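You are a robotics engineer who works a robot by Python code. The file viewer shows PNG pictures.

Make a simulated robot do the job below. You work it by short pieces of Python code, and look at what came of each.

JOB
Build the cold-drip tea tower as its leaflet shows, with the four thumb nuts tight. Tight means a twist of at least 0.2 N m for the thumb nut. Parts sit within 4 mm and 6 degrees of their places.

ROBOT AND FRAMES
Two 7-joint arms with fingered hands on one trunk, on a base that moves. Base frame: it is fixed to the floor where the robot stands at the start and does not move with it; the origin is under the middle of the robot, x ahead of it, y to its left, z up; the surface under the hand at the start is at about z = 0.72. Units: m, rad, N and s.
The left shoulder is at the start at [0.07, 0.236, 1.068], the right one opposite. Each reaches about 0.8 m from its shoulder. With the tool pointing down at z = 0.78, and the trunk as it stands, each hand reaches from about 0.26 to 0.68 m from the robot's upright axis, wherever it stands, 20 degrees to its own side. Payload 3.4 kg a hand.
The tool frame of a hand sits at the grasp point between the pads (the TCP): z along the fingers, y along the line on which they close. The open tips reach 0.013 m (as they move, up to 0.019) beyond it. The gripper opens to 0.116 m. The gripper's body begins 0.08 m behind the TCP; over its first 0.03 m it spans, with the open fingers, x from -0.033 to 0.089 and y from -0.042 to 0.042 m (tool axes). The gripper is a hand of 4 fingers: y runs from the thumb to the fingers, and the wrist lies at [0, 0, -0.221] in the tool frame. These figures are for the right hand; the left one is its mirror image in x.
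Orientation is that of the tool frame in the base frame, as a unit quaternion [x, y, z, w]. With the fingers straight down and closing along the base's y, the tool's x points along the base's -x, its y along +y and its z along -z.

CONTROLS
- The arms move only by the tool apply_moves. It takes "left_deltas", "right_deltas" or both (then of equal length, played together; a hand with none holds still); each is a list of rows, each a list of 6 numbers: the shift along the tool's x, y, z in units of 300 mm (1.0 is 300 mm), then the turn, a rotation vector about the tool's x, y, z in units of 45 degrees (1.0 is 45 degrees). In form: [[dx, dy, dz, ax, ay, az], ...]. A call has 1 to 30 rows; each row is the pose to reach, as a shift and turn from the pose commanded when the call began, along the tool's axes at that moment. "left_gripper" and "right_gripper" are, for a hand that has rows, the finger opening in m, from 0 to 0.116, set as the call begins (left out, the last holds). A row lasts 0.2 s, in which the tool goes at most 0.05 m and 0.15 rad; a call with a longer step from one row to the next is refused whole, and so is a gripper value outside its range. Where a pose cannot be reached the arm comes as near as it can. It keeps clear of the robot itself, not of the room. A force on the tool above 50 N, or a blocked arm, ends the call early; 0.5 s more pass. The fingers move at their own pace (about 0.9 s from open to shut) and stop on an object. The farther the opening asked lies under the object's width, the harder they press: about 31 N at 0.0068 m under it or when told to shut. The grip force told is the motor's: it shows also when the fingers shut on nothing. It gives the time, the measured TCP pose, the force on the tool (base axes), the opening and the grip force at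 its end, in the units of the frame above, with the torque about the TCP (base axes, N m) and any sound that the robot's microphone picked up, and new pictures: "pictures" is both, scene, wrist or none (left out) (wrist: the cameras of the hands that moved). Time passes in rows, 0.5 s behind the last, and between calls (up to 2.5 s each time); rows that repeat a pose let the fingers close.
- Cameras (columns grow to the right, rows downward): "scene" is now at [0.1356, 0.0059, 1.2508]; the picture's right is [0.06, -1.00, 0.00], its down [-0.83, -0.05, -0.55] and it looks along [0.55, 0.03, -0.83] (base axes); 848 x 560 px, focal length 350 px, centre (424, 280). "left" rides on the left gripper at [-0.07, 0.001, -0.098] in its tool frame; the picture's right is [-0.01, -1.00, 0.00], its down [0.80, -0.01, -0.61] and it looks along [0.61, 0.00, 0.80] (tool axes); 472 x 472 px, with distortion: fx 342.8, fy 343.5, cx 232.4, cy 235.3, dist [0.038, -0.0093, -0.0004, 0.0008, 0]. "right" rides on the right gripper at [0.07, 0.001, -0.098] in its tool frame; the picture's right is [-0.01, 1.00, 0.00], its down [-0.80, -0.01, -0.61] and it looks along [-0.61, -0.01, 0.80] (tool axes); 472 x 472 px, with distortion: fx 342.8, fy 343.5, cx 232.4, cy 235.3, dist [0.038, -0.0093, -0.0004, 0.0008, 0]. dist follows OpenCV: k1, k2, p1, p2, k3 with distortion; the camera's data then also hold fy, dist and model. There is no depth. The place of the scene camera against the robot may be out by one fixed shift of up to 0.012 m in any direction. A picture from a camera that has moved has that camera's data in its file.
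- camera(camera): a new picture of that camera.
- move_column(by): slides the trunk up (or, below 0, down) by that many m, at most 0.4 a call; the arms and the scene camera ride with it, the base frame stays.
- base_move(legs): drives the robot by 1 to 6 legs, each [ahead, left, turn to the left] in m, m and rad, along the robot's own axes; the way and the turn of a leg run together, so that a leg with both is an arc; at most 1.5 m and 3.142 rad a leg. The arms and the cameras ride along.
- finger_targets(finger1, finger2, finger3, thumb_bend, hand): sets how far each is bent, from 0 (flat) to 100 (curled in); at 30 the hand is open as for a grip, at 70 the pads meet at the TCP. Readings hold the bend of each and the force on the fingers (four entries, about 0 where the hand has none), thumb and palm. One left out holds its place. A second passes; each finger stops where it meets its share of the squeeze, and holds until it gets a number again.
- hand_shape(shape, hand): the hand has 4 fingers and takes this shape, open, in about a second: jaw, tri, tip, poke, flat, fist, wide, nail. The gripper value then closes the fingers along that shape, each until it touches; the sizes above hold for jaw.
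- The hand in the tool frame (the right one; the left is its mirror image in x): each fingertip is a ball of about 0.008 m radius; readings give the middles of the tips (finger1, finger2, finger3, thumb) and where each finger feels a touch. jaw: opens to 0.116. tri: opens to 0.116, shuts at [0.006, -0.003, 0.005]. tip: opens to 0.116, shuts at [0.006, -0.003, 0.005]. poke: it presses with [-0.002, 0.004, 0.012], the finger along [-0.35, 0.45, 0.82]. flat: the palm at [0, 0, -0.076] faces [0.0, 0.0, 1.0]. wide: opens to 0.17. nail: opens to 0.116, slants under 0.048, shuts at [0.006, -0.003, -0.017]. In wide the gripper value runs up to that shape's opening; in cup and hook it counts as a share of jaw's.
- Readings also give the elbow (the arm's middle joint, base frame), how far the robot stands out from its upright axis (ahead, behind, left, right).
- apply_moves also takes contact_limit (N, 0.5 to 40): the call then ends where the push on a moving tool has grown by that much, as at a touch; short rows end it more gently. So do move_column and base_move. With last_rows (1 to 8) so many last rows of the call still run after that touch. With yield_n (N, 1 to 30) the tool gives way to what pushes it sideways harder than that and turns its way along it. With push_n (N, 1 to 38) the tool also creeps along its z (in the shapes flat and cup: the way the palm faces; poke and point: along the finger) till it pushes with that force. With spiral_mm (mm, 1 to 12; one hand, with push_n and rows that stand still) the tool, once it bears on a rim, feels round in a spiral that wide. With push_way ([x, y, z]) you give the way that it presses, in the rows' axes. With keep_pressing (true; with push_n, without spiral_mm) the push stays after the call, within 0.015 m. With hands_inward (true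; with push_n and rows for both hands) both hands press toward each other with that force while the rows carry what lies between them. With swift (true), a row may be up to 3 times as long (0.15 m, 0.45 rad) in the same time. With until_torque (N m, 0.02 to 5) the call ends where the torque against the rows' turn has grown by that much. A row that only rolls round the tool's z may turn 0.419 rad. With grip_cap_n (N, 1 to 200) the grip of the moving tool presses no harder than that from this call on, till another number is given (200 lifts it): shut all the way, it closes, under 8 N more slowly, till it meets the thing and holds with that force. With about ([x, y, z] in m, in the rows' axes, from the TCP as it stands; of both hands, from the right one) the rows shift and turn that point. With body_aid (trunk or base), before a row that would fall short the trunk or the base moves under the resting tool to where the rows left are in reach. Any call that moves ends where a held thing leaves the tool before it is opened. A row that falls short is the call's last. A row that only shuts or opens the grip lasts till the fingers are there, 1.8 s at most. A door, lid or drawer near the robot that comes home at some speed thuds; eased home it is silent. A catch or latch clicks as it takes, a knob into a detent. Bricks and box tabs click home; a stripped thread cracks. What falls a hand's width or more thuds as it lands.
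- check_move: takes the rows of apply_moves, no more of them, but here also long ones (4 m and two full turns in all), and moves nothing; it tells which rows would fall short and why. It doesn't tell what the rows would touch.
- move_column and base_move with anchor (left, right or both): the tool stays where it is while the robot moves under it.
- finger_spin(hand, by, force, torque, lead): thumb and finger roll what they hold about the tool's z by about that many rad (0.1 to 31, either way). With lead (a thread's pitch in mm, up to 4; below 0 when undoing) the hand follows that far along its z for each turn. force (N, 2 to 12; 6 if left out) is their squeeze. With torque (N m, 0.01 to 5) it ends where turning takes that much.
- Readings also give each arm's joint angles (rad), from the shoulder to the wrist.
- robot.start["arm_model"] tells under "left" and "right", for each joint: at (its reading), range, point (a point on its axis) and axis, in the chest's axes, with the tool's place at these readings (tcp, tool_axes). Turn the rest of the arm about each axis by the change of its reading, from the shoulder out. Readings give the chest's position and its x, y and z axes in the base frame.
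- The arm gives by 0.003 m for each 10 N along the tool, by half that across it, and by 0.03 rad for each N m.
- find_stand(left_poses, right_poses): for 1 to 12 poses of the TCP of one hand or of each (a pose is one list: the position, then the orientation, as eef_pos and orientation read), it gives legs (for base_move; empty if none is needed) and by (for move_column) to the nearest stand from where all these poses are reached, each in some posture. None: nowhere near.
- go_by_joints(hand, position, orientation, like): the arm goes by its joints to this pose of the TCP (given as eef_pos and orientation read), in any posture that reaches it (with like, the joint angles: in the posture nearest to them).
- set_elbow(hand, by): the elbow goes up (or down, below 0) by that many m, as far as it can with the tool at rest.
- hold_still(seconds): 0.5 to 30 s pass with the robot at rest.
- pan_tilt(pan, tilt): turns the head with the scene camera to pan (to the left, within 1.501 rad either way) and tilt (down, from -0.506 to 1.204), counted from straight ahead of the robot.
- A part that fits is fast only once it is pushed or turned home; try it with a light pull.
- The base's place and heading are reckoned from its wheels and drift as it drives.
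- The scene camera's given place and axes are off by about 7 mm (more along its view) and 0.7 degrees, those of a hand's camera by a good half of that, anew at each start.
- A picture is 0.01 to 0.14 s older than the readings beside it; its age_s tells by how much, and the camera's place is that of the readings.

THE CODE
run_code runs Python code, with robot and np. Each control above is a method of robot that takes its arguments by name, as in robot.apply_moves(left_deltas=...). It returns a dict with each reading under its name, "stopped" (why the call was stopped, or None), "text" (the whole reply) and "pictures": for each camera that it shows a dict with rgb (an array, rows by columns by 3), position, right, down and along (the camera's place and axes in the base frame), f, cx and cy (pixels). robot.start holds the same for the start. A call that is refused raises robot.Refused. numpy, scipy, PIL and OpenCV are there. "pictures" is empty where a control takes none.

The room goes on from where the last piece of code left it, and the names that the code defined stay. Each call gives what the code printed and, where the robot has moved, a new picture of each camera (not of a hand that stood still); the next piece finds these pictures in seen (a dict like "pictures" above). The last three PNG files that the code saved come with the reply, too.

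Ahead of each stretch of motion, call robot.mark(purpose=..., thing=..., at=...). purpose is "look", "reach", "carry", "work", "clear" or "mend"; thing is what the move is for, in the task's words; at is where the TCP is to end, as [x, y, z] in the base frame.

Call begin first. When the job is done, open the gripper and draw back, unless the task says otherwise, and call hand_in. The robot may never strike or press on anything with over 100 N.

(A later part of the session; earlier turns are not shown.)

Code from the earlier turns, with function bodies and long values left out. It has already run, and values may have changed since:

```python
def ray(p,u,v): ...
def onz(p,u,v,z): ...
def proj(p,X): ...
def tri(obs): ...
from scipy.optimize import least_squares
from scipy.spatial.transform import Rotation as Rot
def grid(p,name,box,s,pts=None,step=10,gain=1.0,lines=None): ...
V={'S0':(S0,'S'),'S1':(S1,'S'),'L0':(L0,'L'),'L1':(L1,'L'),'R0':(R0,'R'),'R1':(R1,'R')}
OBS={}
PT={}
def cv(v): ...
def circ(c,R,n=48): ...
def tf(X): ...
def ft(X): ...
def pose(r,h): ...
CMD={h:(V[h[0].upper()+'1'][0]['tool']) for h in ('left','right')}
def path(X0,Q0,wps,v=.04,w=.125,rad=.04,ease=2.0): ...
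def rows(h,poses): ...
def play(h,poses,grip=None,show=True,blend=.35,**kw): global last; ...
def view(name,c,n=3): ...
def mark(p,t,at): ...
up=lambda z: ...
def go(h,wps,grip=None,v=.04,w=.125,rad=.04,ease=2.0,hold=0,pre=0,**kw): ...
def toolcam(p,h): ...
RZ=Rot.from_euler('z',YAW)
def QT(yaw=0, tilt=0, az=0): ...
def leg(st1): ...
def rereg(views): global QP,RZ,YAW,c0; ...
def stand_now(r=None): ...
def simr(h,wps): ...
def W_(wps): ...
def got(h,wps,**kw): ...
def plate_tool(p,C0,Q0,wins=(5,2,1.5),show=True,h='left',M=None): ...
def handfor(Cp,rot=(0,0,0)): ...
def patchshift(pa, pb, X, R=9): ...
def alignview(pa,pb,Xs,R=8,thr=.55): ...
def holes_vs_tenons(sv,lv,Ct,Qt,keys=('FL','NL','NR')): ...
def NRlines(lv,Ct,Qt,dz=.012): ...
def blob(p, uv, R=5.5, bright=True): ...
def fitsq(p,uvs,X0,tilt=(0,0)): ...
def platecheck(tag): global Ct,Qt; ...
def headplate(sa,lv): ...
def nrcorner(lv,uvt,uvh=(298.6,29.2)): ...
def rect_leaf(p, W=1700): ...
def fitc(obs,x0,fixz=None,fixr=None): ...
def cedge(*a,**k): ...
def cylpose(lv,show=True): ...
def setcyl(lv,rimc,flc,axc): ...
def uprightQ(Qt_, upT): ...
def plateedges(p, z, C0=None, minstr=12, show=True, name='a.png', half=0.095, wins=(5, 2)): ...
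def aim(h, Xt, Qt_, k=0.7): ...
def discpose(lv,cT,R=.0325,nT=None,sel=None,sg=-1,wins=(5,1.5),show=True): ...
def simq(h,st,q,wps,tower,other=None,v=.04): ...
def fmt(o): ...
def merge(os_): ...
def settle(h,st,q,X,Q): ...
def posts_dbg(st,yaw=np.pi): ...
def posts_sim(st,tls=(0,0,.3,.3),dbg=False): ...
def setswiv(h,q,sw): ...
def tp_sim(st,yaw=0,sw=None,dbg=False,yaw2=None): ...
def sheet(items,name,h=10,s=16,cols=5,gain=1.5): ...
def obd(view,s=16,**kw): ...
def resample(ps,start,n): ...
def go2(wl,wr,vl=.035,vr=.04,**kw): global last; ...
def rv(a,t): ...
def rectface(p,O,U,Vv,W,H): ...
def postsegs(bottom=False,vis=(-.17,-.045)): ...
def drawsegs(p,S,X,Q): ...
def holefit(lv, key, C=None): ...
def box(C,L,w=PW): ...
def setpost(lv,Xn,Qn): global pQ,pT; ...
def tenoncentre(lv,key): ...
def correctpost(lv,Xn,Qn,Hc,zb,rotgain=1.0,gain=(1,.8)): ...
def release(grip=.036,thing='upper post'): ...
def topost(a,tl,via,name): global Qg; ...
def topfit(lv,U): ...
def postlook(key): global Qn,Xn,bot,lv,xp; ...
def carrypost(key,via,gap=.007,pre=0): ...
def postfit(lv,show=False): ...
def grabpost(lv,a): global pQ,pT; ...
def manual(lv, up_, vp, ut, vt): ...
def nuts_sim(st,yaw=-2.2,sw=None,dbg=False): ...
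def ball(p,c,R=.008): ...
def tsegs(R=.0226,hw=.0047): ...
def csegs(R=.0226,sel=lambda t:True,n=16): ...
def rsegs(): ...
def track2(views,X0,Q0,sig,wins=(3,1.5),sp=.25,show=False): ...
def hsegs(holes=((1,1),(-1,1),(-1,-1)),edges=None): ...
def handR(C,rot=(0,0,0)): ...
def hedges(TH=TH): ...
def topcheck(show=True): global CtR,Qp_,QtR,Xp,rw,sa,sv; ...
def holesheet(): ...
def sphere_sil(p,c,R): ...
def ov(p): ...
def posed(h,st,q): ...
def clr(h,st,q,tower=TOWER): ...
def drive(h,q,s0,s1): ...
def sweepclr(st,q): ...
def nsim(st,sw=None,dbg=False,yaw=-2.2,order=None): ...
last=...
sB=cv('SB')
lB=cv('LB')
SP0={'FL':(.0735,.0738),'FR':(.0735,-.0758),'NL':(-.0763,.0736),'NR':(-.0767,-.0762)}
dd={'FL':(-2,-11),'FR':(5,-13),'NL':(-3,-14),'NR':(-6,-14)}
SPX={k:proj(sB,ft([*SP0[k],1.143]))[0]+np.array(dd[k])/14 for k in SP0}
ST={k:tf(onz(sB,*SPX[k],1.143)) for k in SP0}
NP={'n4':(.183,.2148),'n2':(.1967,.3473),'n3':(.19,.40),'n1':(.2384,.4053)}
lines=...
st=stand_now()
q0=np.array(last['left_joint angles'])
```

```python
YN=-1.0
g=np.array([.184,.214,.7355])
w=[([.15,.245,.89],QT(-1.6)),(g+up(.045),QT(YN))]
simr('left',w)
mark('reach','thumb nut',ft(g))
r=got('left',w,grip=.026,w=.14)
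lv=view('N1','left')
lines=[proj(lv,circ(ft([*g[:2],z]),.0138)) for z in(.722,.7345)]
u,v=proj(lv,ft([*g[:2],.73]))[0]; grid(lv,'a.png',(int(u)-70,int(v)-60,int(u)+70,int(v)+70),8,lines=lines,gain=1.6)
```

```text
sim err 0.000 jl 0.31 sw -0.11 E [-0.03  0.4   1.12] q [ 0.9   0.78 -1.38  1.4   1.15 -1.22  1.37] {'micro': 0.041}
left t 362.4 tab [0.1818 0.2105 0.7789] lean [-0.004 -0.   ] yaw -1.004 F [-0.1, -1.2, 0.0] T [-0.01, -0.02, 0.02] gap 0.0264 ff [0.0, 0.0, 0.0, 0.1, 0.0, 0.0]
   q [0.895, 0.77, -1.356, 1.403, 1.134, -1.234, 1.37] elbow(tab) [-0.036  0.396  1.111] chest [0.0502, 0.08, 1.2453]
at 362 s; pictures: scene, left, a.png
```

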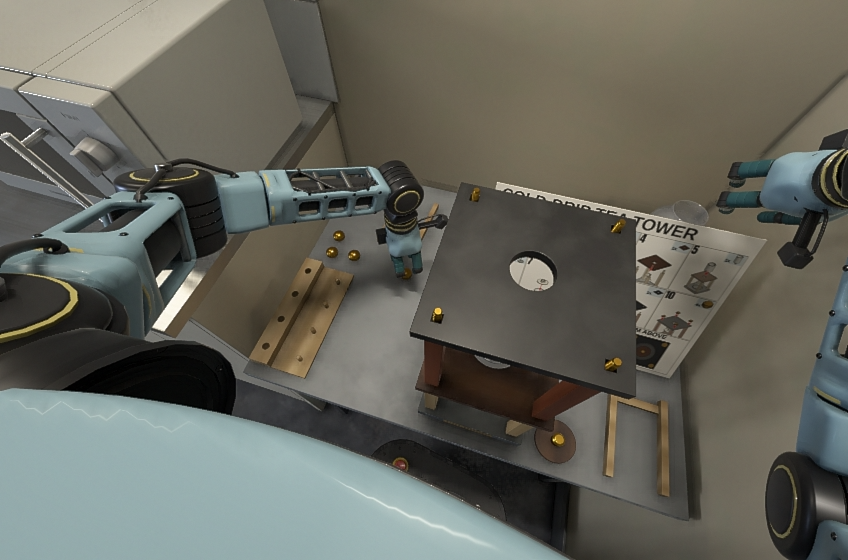

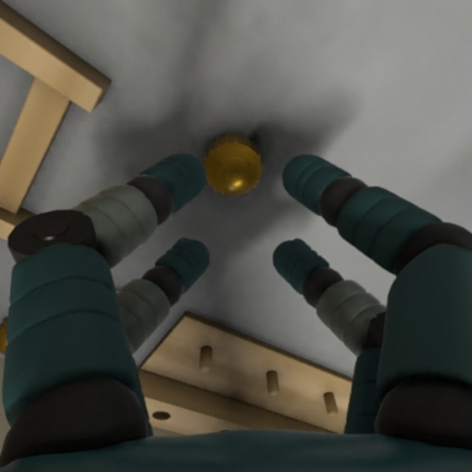

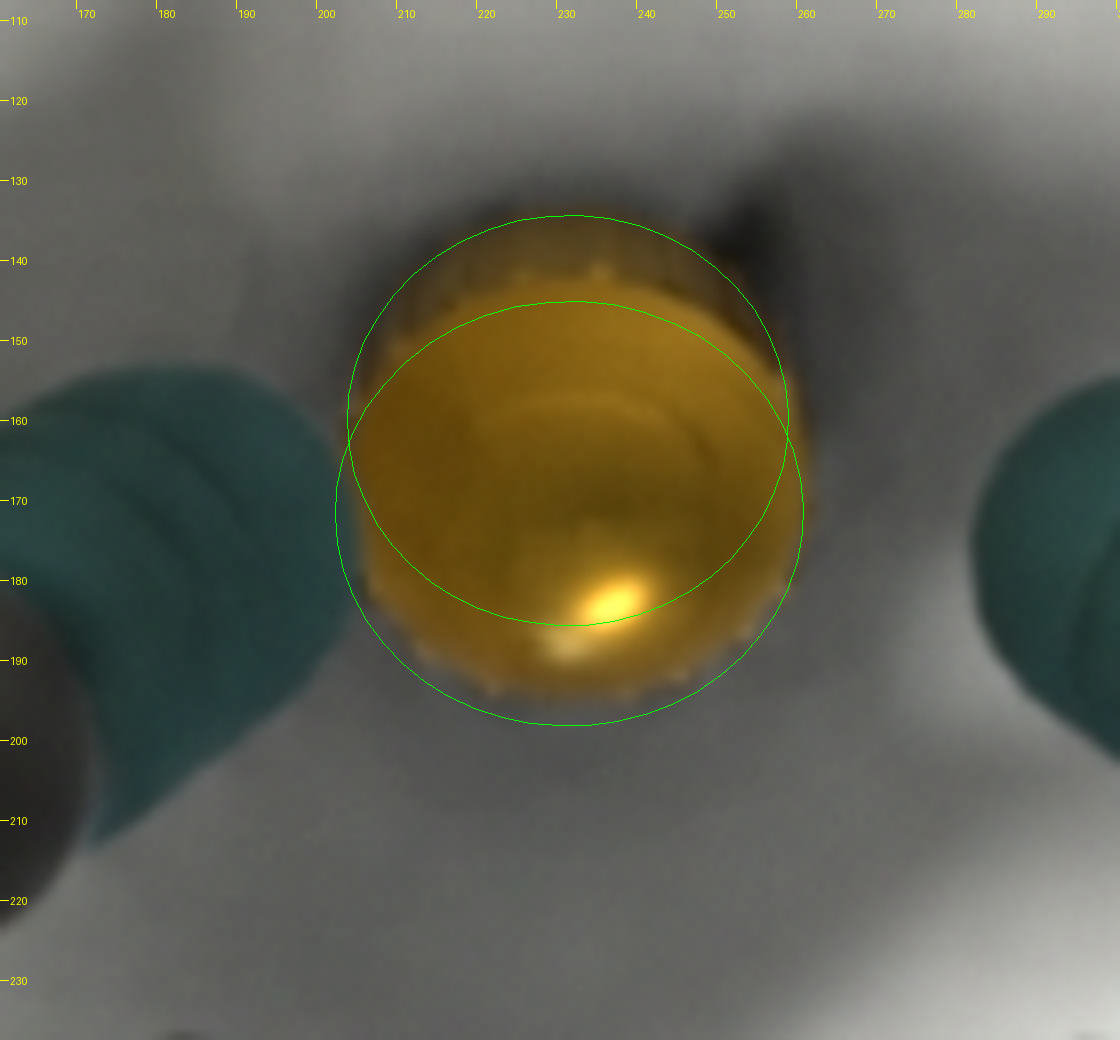

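```python
def nutfit(lv,g,zb=.722,hb=.010,show=True,R=.0136):
    x=np.array(g[:2],float); X,Q=lv['tool']; cam=tf(lv['position']); az=np.arctan2(cam[1]-x[1],cam[0]-x[0])
    for w in(5,2):
        pts=cedge(lv,ft([*x,zb+hb]),R,w,0,n=28,sel=lambda t:np.cos(t-az)<-.35)
        P=np.array([tf(onz(lv,u,v,zb+hb))[:2] for u,v in pts])
        s=least_squares(lambda c:(np.linalg.norm(P-c,axis=1)-R)*1e3,x,x_scale=1e-3,loss='cauchy',f_scale=.3); x=s.x
    if show:
        lines=[proj(lv,circ(ft([*x,z]),R)) for z in(zb,zb+hb)]
        u,v=proj(lv,ft([*x,zb+.008]))[0]; grid(lv,'a.png',(int(u)-55,int(v)-50,int(u)+55,int(v)+50),6,lines=lines,gain=1.6,pts=pts)
    print('nut',x.round(4),'res',np.abs(s.fun).round(1)); return x
x=nutfit(lv,g); print(tf(onz(lv,232.8,168.7,.732)))
```

```text
nut [0.1839 0.2136] res [0.1 0.1 0.2 0.1 0.1 0.3 0.  0.1 0.  0.1 0.1]
[0.1841 0.2128 0.732 ]
at 362 s; pictures: a.png
```

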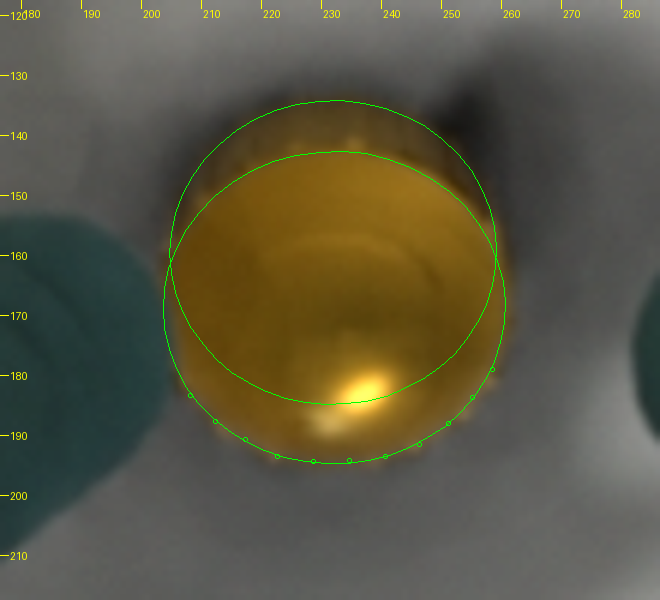

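```python
g=np.array([.184,.2134,.7355])
r=go('left',[aim('left',g+up(.0035),QT(YN))],v=.015,ease=1.5)
X,Q=pose(last,'left'); Xc,Qc=CMD['left']; d=.7*(ft(g)-X); d[2]=0
r=go('left',[(Xc+d+up(-.001),Qc),(Xc+d+up(-.0065),Qc)],v=.0012,ease=0,rad=.0003,contact_limit=1.5)
print(last['left_fingertips'],last['left_mean force'] if 'left_mean force' in last else '')
```

```text
left t 363.8 tab [0.187  0.2147 0.7399] lean [0.004 0.005] yaw -0.999 F [-0.2, -0.3, 0.3] T [0.04, 0.0, 0.01] gap 0.0264 ff [0.1, 0.1, 0.0, 0.0, 0.0, 0.1]
   q [0.846, 0.696, -1.365, 1.251, 1.108, -1.147, 1.321] elbow(tab) [-0.035  0.382  1.1  ] chest [0.0501, 0.0801, 1.2453]
left t 365.8 tab [0.184  0.2121 0.7341] lean [0.004 0.005] yaw -0.999 F [0.3, -0.1, -0.2] T [0.01, -0.01, 0.04] gap 0.0265 ff [0.1, 0.0, 0.1, 0.0, 0.0, 0.0]
   q [0.836, 0.686, -1.367, 1.241, 1.101, -1.136, 1.325] elbow(tab) [-0.034  0.38   1.096] chest [0.0501, 0.0801, 1.2453]
   | stopped in row 7 (left hand): the force on the tool changed by as much as was asked; the commanded pose now lies on the row's line, as far along as the tool got
[[-0.0189, 0.0217, 0.0049], [0.0192, 0.0216, 0.0043], [0.0193, -0.0218, 0.0047], [-0.0202, -0.0209, 0.0047]]
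at 366 s; pictures: scene, left
```

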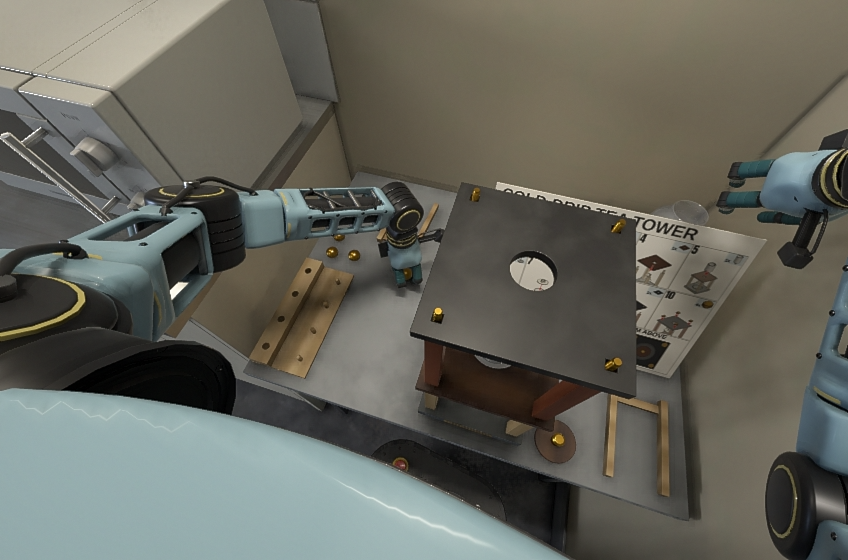

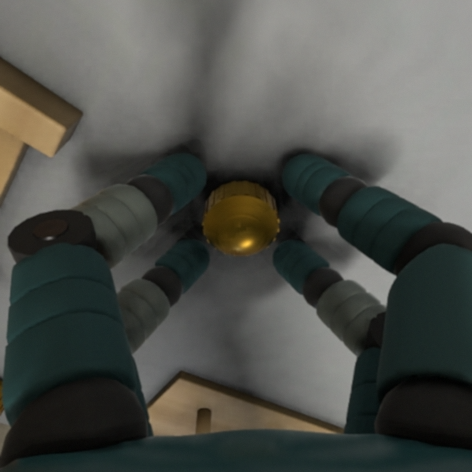

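```python
X,Q=CMD['left']
r=play('left',[(X+up(.0003),Q)]*6,grip=0.0,grip_cap_n=200,blend=0)
print(last['left_fingertips'],last['left_bend'],last['left_grip_force'])
lv=view('N2','left'); grid(lv,'a.png',(160,130,320,300),6,gain=1.7)
```

```text
left t 368.0 tab [0.184  0.2121 0.734 ] lean [0.004 0.005] yaw -0.999 F [0.3, -0.8, 0.2] T [0.02, 0.02, 0.0] gap 0.0 ff [0.0, 0.0, 0.0, 0.0, 0.0, 0.0]
   q [0.836, 0.684, -1.367, 1.241, 1.1, -1.134, 1.326] elbow(tab) [-0.035  0.377  1.099] chest [0.0501, 0.0801, 1.2453]
[[-0.019, 0.0046, 0.0041], [0.0196, 0.0036, 0.0015], [0.0187, -0.0028, 0.0016], [-0.0194, -0.0016, 0.0036]] [72.0, 73.0, 73.0, 72.0] 31.3
at 368 s; pictures: scene, left, a.png
```

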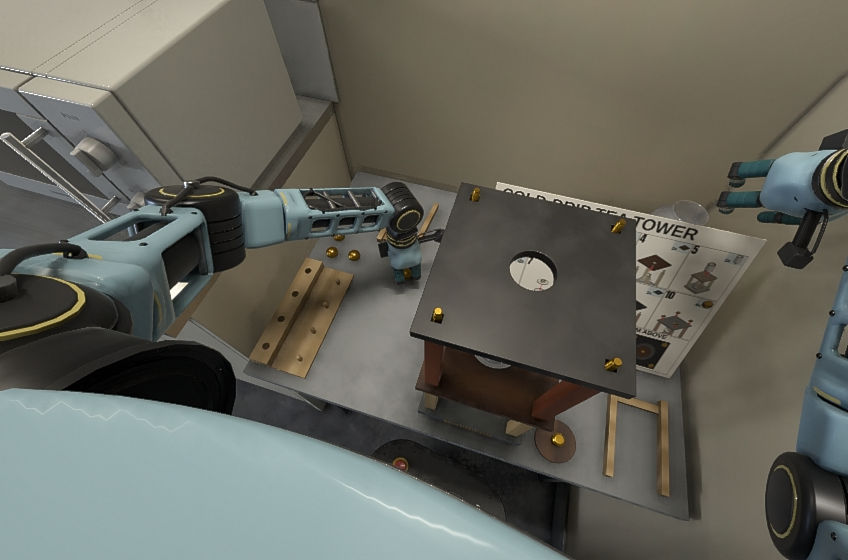

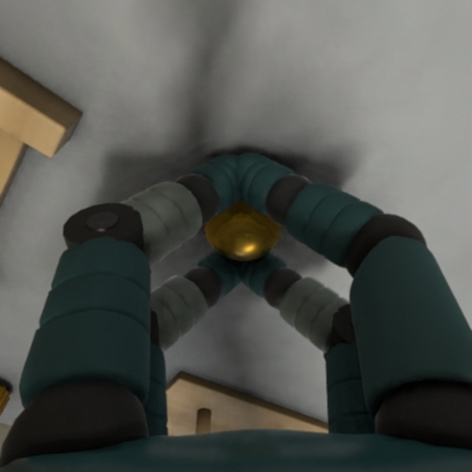

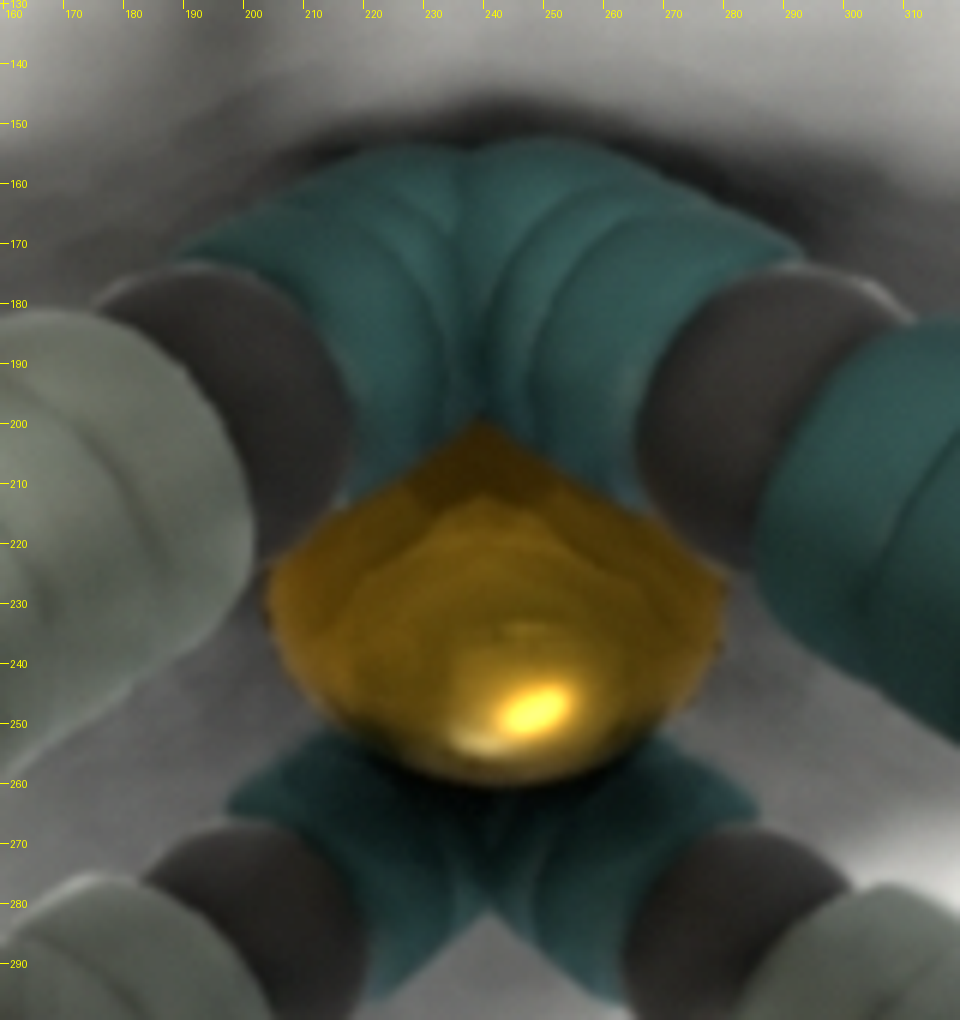

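```python
print([l for l in last['text'].split('\n') if 'left' in l and ('touch' in l or 'finger' in l)])
n2v=lv
X,Q=CMD['left']; mark('carry','thumb nut',ft(ST['FR']+up(.012)))
r=go('left',[(X+up(.010),Q)],v=.005,ease=0)
print(last['left_fingertips'],last['left_bend'])
lv=view('N3','left')
im=np.hstack([n2v['rgb'][130:300,160:320],lv['rgb'][130:300,160:320]]); grid(im,'a.png',(0,0,320,170),5,gain=1.7)
```

```text
['left_finger_gap: 0.0', 'left_finger forces: [0.0, 0.0, 0.0, 0.0, 0.0, 0.0]', 'left_fingertips: [[-0.019, 0.0046, 0.0041], [0.0196, 0.0036, 0.0015], [0.0187, -0.0028, 0.0016], [-0.0194, -0.0016, 0.0036]]']
left t 369.0 tab [0.1856 0.2135 0.7442] lean [0.004 0.005] yaw -0.999 F [0.1, 0.0, -1.1] T [-0.02, 0.0, -0.02] gap 0.0 ff [0.0, 0.1, 0.0, 0.1, 0.1, 0.1]
   q [0.845, 0.705, -1.358, 1.278, 1.101, -1.157, 1.335] elbow(tab) [-0.036  0.383  1.097] chest [0.0502, 0.0801, 1.2453]
[[-0.019, 0.0046, 0.0041], [0.0196, 0.0036, 0.0015], [0.0187, -0.0028, 0.0016], [-0.0194, -0.0016, 0.0036]] [72.0, 73.0, 73.0, 72.0]
at 369 s; pictures: scene, left, a.png
```

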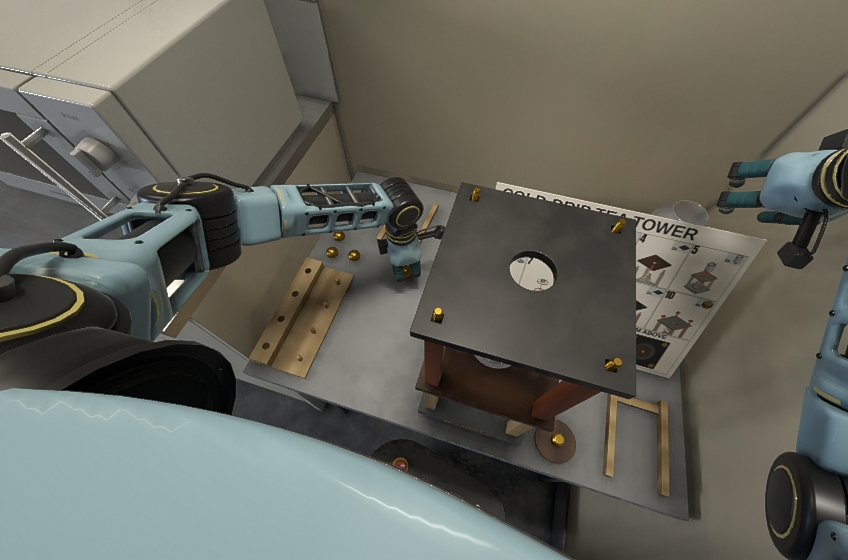

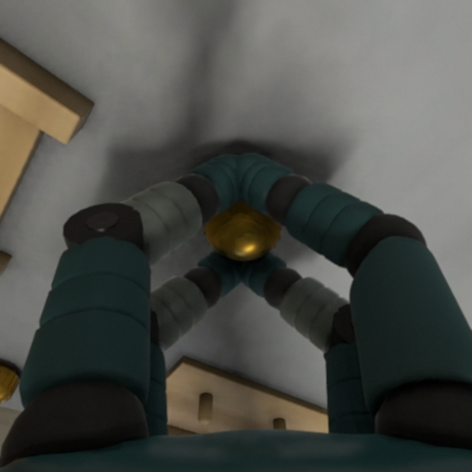

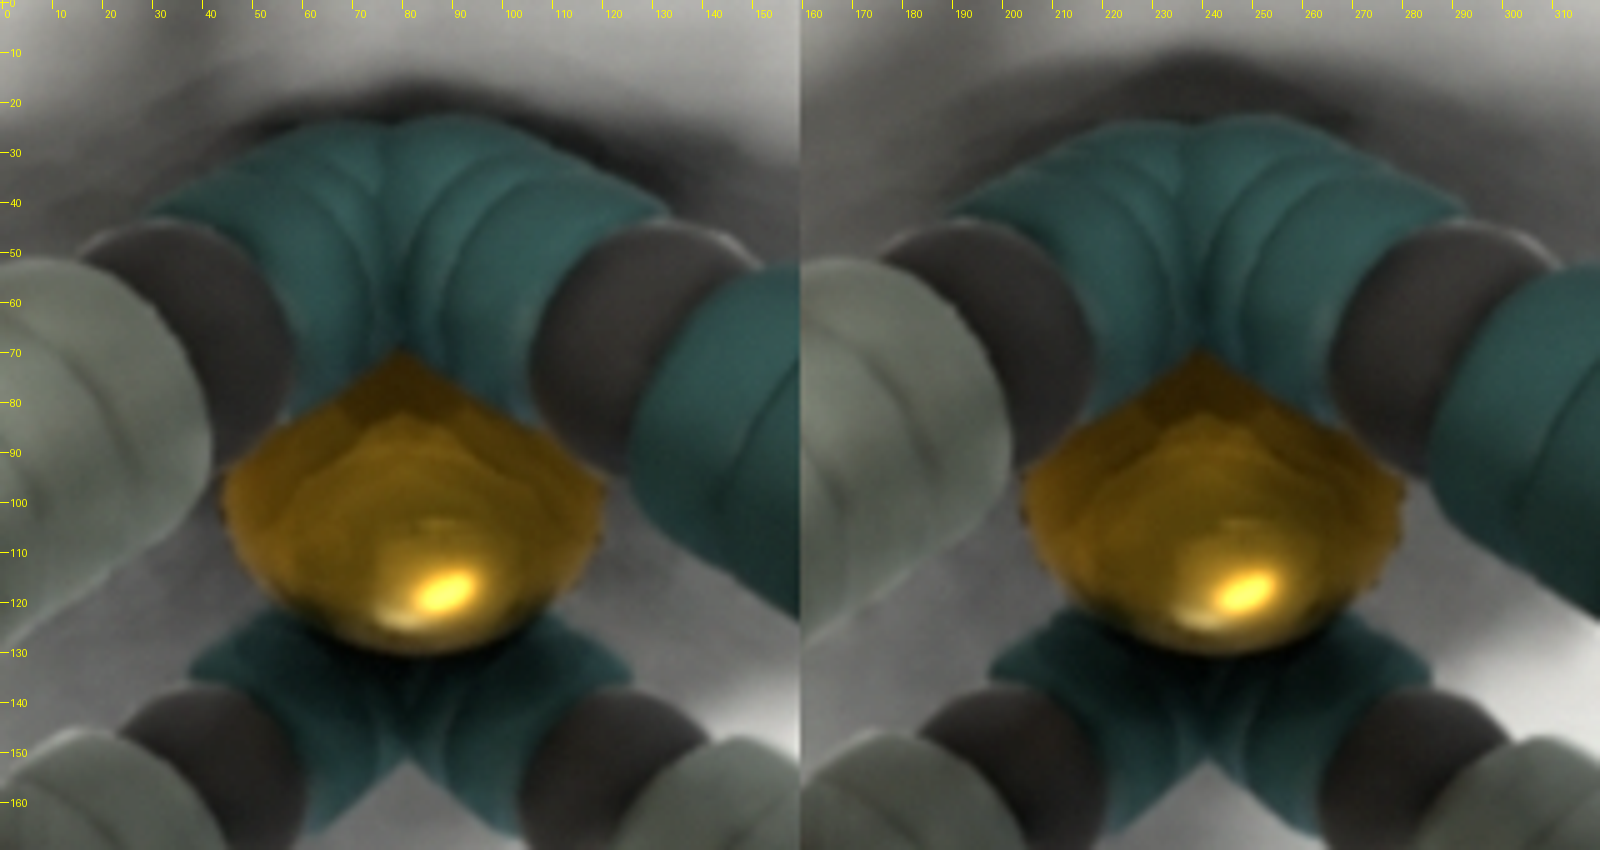

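```python
def nutinhand(lv,show=True,R=.0136,tilt=0):
    X,Q=lv['tool']; c=np.array([0,0,.002]); nT=np.array([np.sin(tilt),0,-np.cos(tilt)])
    Qc=Q*Rot.from_euler('y',-tilt)
    for w in(5,2):
        pts=cedge(lv,X+Q.apply(c),R,w,0,n=36,Qc=Qc,sel=lambda t:np.cos(t)>.05); rays=[ray(lv,u,v) for u,v in pts]; n_=Qc.apply([0,0,1])
        def res(c):
            x=X+Q.apply(c); return np.array([np.linalg.norm(o+d*((x-o)@n_)/(d@n_)-x)-R for o,d in rays]+[c[0]*.5])*1e3
        s=least_squares(res,c,x_scale=1e-3,loss='cauchy',f_scale=.2); c=s.x
    print('nut top centre in tool',c.round(4),np.abs(s.fun).round(1))
    if show:
        t=np.linspace(0,2*np.pi,49); C=X+Q.apply(c)+Qc.apply(R*np.stack([np.cos(t),np.sin(t),0*t],1))
        grid(lv,'a.png',(180,170,300,280),7,gain=1.7,pts=pts,lines=[proj(lv,C)])
    return c
cN=nutinhand(lv)
off=lambda yaw,d:-d*np.array([np.cos(yaw),np.sin(yaw),0])
hv=ST['FR']+off(YN,.032)+up(.032)
w=[([.175,.205,.85],QT(YN)),([.165,.19,1.178],QT(YN)),([.11,.06,1.182],QT(YN)),(hv,QT(YN))]
simr('left',w)
print(robot.check_move(left_deltas=rows('left',path(*CMD['left'],W_(w),v=.04)))['text'])
```

```text
nut top centre in tool [-0.0046  0.0004 -0.0048] [0.  0.4 0.2 0.5 0.  0.4 0.3 0.1 0.  0.1 0.7 0.7 0.9 0.  0.  0.7 0.6 2.3]
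sim err 0.000 jl 0.02 sw -0.10 E [0.04 0.24 1.3 ] q [ 1.72  0.19 -1.27  1.62  1.75 -1.89  2.19] {'micro': 0.038}
every row is in reach
left fingertips at the last pose, as now bent (base frame): [[0.436, -0.065, 1.173], [0.419, -0.031, 1.174], [0.413, -0.033, 1.174], [0.431, -0.068, 1.174]]
at 369 s; pictures: scene, a.png
```

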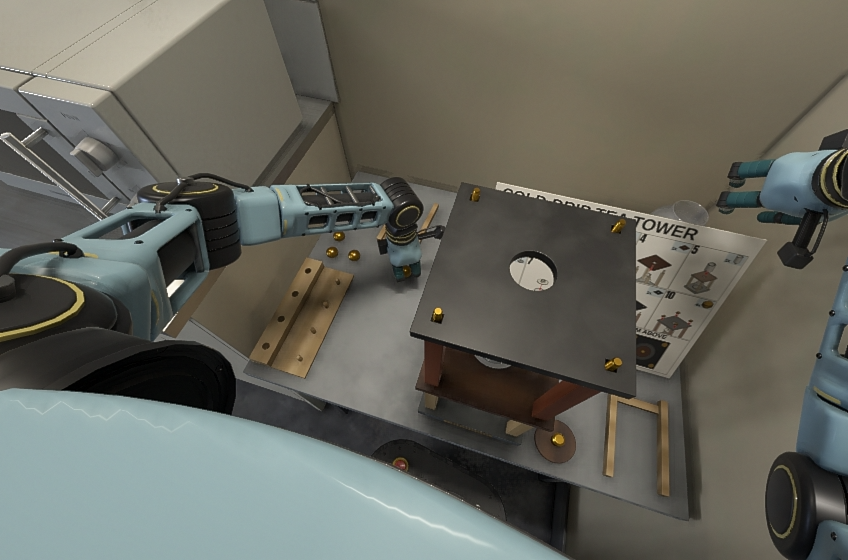

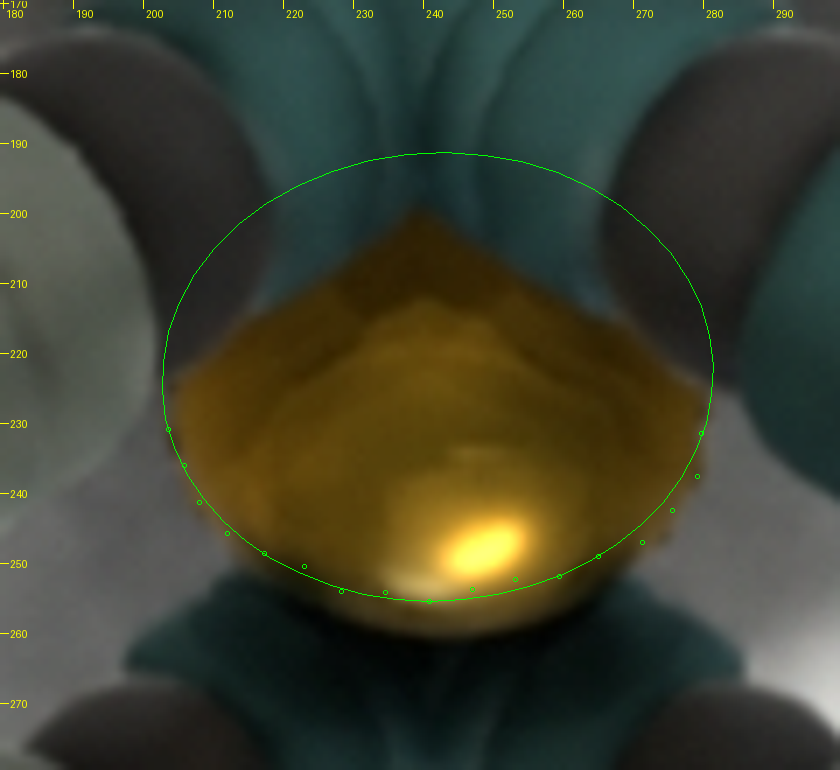

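```python
r=got('left',w,v=.04,rad=.05)
lv=view('N4','left'); sv=view('SN4','scene')
X,Q=lv['tool']
lines=[proj(lv,circ(ft([*ST['FR'][:2],z]),.004)) for z in(1.130,1.143)]
grid(lv,'a.png',(160,40,320,290),5,gain=1.5,lines=lines)
u,v=proj(sv,X)[0]; grid(sv,'b.png',(int(u)-50,int(v)-35,int(u)+50,int(v)+55),10,gain=1.4,lines=[proj(sv,circ(X+up(z),.0136)) for z in(0,-.010)]+[proj(sv,circ(ft(ST['FR']),.003))])
```

```text
left t 374.5 tab [ 0.0575 -0.0473  1.1765] lean [-0.002 -0.005] yaw -0.999 F [0.3, 0.2, -1.5] T [0.0, -0.02, 0.0] gap 0.0 ff [0.0, 0.0, 0.0, 0.1, 0.0, 0.2]
   q [1.916, 0.241, -1.463, 1.623, 1.92, -1.731, 2.15] elbow(tab) [0.028 0.252 1.338] chest [0.0512, 0.0787, 1.2451]
at 375 s; pictures: scene, left, a.png, b.png
```

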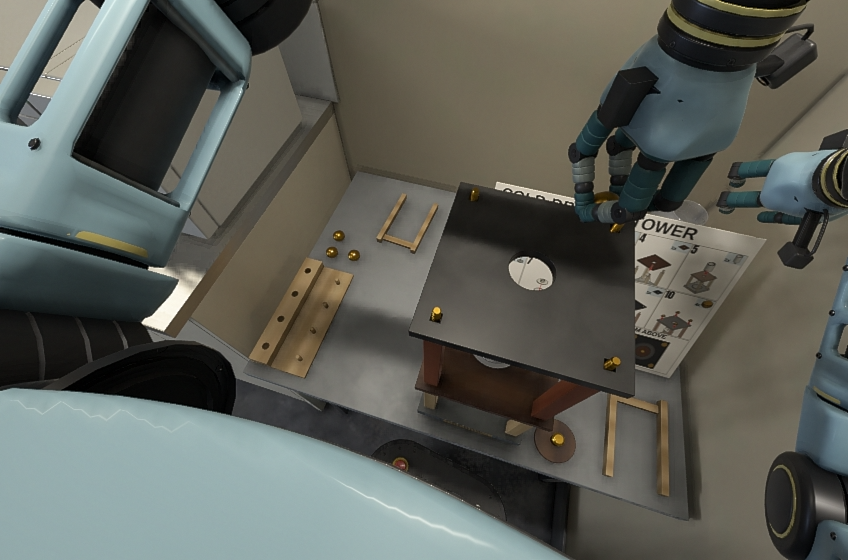

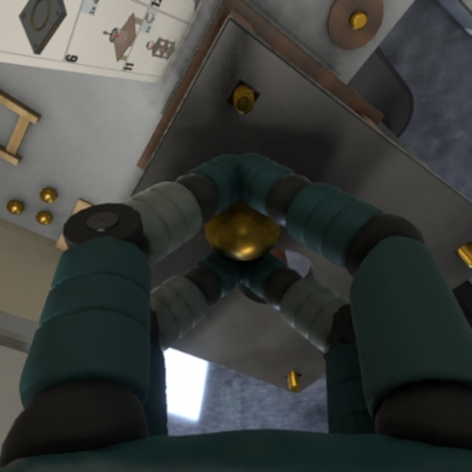

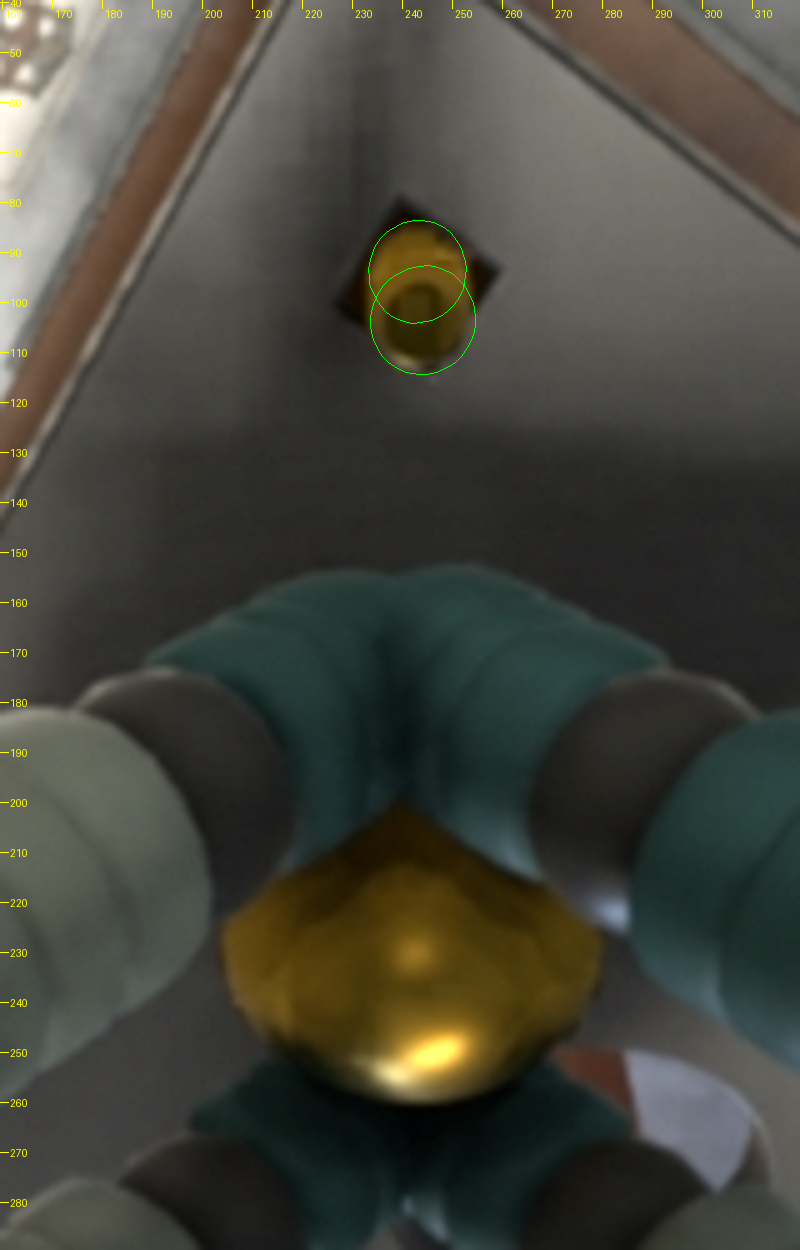

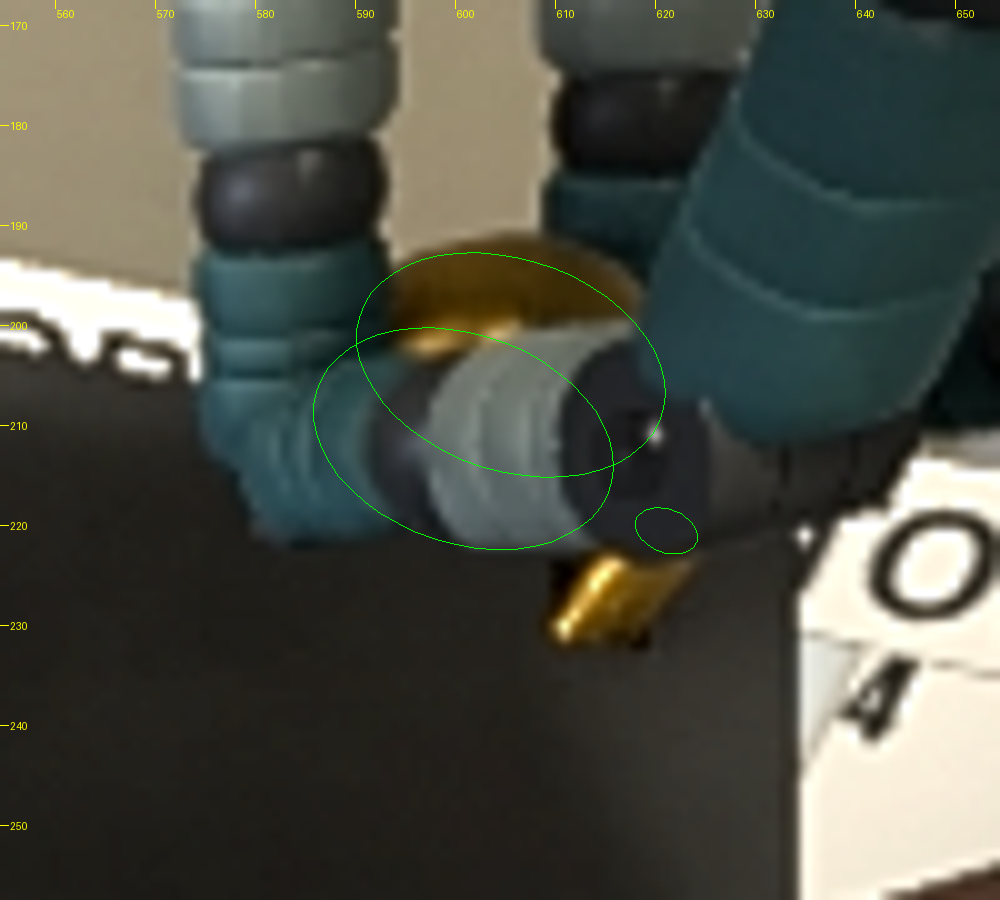

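```python
def rimfit(lv,pts,R=.0136,tilt=0,wx=0):
    X,Q=lv['tool']; Qc=Q*Rot.from_euler('y',-tilt); n_=Qc.apply([0,0,1]); rays=[ray(lv,u,v) for u,v in pts]
    def res(c):
        x=X+Q.apply(c); return np.array([np.linalg.norm(o+d*((x-o)@n_)/(d@n_)-x)-R for o,d in rays]+[c[0]*wx])*1e3
    s=least_squares(res,[0,0,.002],x_scale=1e-3); print('tilt',tilt,'c',s.x.round(4),s.fun.round(2)); return s.x
pts=[(203.8,228),(205.5,237),(211,245.5),(222,255),(242,260.7),(262,256),(275,245),(280,229)]
for t in(-.06,0,.06):
    for wx in(0,3): rimfit(lv,pts,tilt=t,wx=wx)
print('stud by wrist',tf(onz(lv,243.3,104,1.143)).round(4),ST['FR'])
print(tri([(lv,243.3,104),(sB,*SPX['FR'])]) if False else '')
tc=toolcam(V['N4'][0],'left'); print(proj(tc,np.array(last['left_fingertips'])).round(1))
```

```text
tilt -0.06 c [-0.0009  0.     -0.0027] [ 0.26  0.08 -0.31 -0.24  0.16  0.17  0.08 -0.24 -0.  ]
tilt -0.06 c [-0.     -0.     -0.0017] [ 0.4   0.16 -0.29 -0.28  0.11  0.16  0.15 -0.07 -0.02]
tilt 0 c [-0.0003 -0.     -0.0026] [ 0.35  0.04 -0.4  -0.26  0.27  0.19 -0.01 -0.21 -0.  ]
tilt 0 c [-0.     -0.     -0.0023] [ 0.39  0.06 -0.4  -0.27  0.26  0.18  0.   -0.16 -0.01]
tilt 0.06 c [ 0.0003 -0.     -0.0027] [ 0.46 -0.02 -0.52 -0.27  0.41  0.2  -0.14 -0.18  0.  ]
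tilt 0.06 c [ 0.    -0.    -0.003] [ 0.41 -0.05 -0.52 -0.26  0.43  0.2  -0.17 -0.24  0.01]
stud by wrist [ 0.0751 -0.0759  1.143 ] [ 0.0749 -0.0761  1.143 ]

[[230.2 175.8]
 [231.9 265. ]
 [247.8 263.3]
 [246.1 175.9]]
at 375 s; pictures: none, as the robot has not moved
```

```python
sT=np.array([.075,-.076,1.143])
r=go('left',[aim('left',sT+up(.022)+off(YN,.006),QT(YN)),aim('left',sT+up(.016),QT(YN))],v=.012,ease=1.5,rad=.005)
lv=view('N5','left'); sv=view('SN5','scene'); X,Q=lv['tool']; print(tf(X).round(4))
def platew(lv,C0=None,**k): return plateedges(lv,1.130,[-.0004,-.0004,.0043] if C0 is None else C0,**k)
x4=platew(cv('N4'),show=False,minstr=6); x5=platew(lv,minstr=6)
```

```text
left t 376.0 tab [ 0.0749 -0.0746  1.1578] lean [0. 0.] yaw -0.999 F [0.4, -0.6, -0.2] T [-0.01, 0.04, 0.0] gap 0.0 ff [0.0, 0.0, 0.0, 0.1, 0.1, 0.0]
   q [1.885, 0.138, -1.499, 1.482, 1.868, -1.709, 2.098] elbow(tab) [0.03  0.224 1.331] chest [0.0513, 0.0787, 1.2451]
[ 0.0749 -0.0747  1.1583]
plate [-0.0016  0.0001  0.0031  0.0006] good per side [7, 7, 3, 8] of 31
plate [-0.0001  0.0001  0.0052  0.0006] good per side [1, 7, 0, 4] of 17
at 376 s; pictures: scene, left, a.png
```

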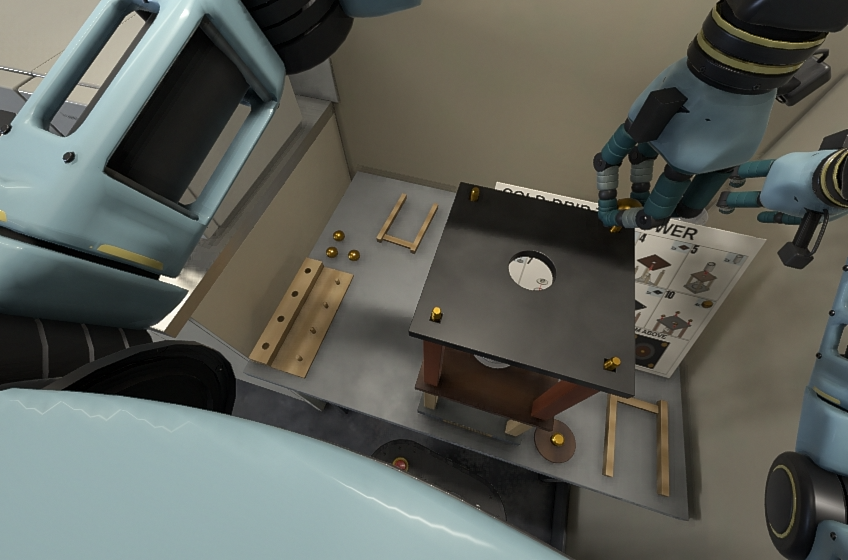

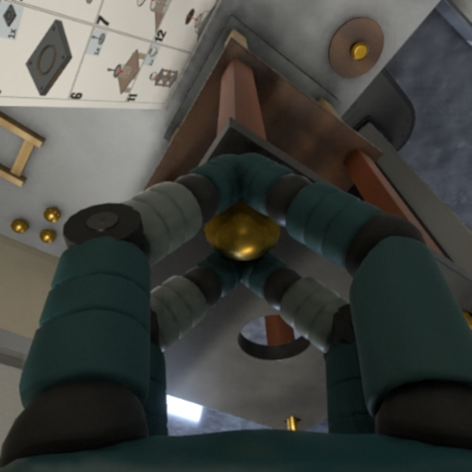

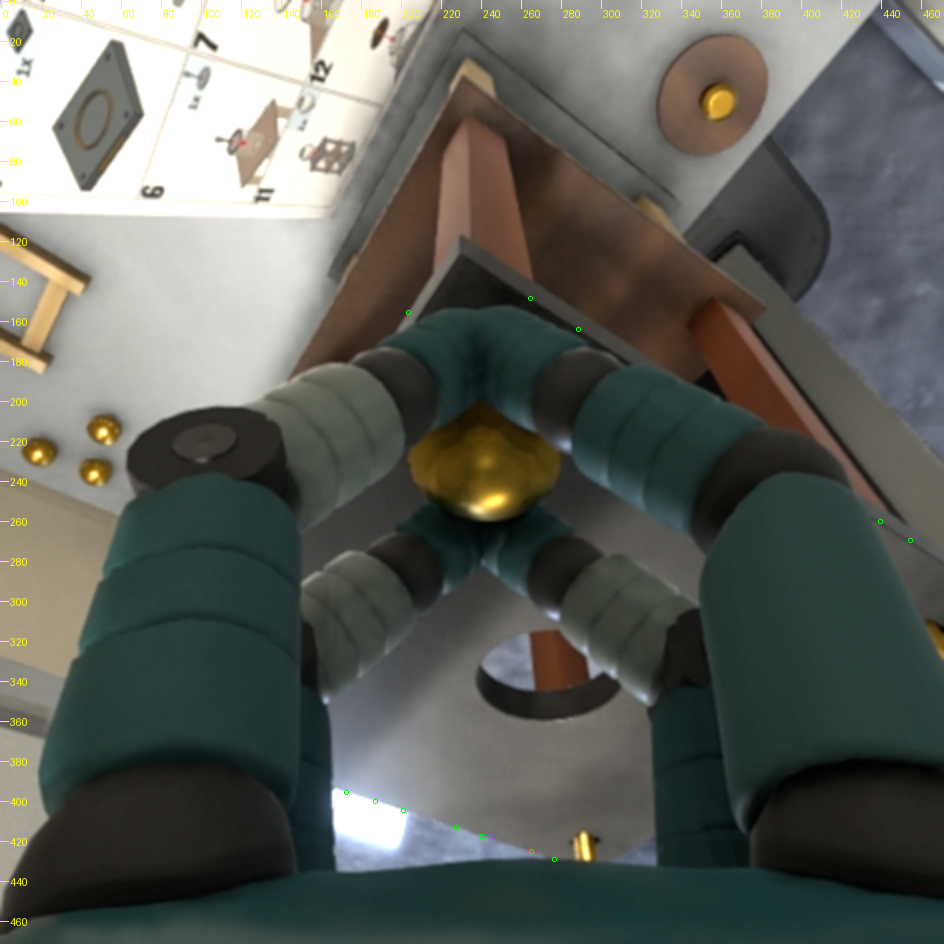

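```python
X,Q=CMD['left']; s=RZ.apply([0,-.0011,0])
r=go('left',[(X+s+up(-.0015),Q),(X+s+up(-.014),Q)],v=.001,ease=0,rad=.0003,contact_limit=2.5)
lv=view('N6','left'); sv=view('SN6','scene'); X,Q=lv['tool']
u,v=proj(sv,X)[0]; grid(sv,'b.png',(int(u)-50,int(v)-35,int(u)+50,int(v)+45),10,gain=1.6,lines=[proj(sv,circ(X+up(z),.0136)) for z in(.0025,-.010)])
grid(lv,'a.png',(160,130,320,300),5,gain=1.7)
```

```text
left t 379.5 tab [ 0.0753 -0.0764  1.1494] lean [ 0.001 -0.003] yaw -0.999 F [0.5, 0.1, 0.0] T [-0.03, -0.01, -0.01] gap 0.0 ff [0.0, 0.0, 0.0, 0.0, 0.0, 0.0]
   q [1.868, 0.14, -1.508, 1.496, 1.852, -1.693, 2.103] elbow(tab) [0.031 0.224 1.323] chest [0.0513, 0.0786, 1.2451]
   | stopped in row 15 (left hand): the force on the tool changed by as much as was asked; the commanded pose now lies on the row's line, as far along as the tool got
at 380 s; pictures: scene, left, b.png, a.png
```

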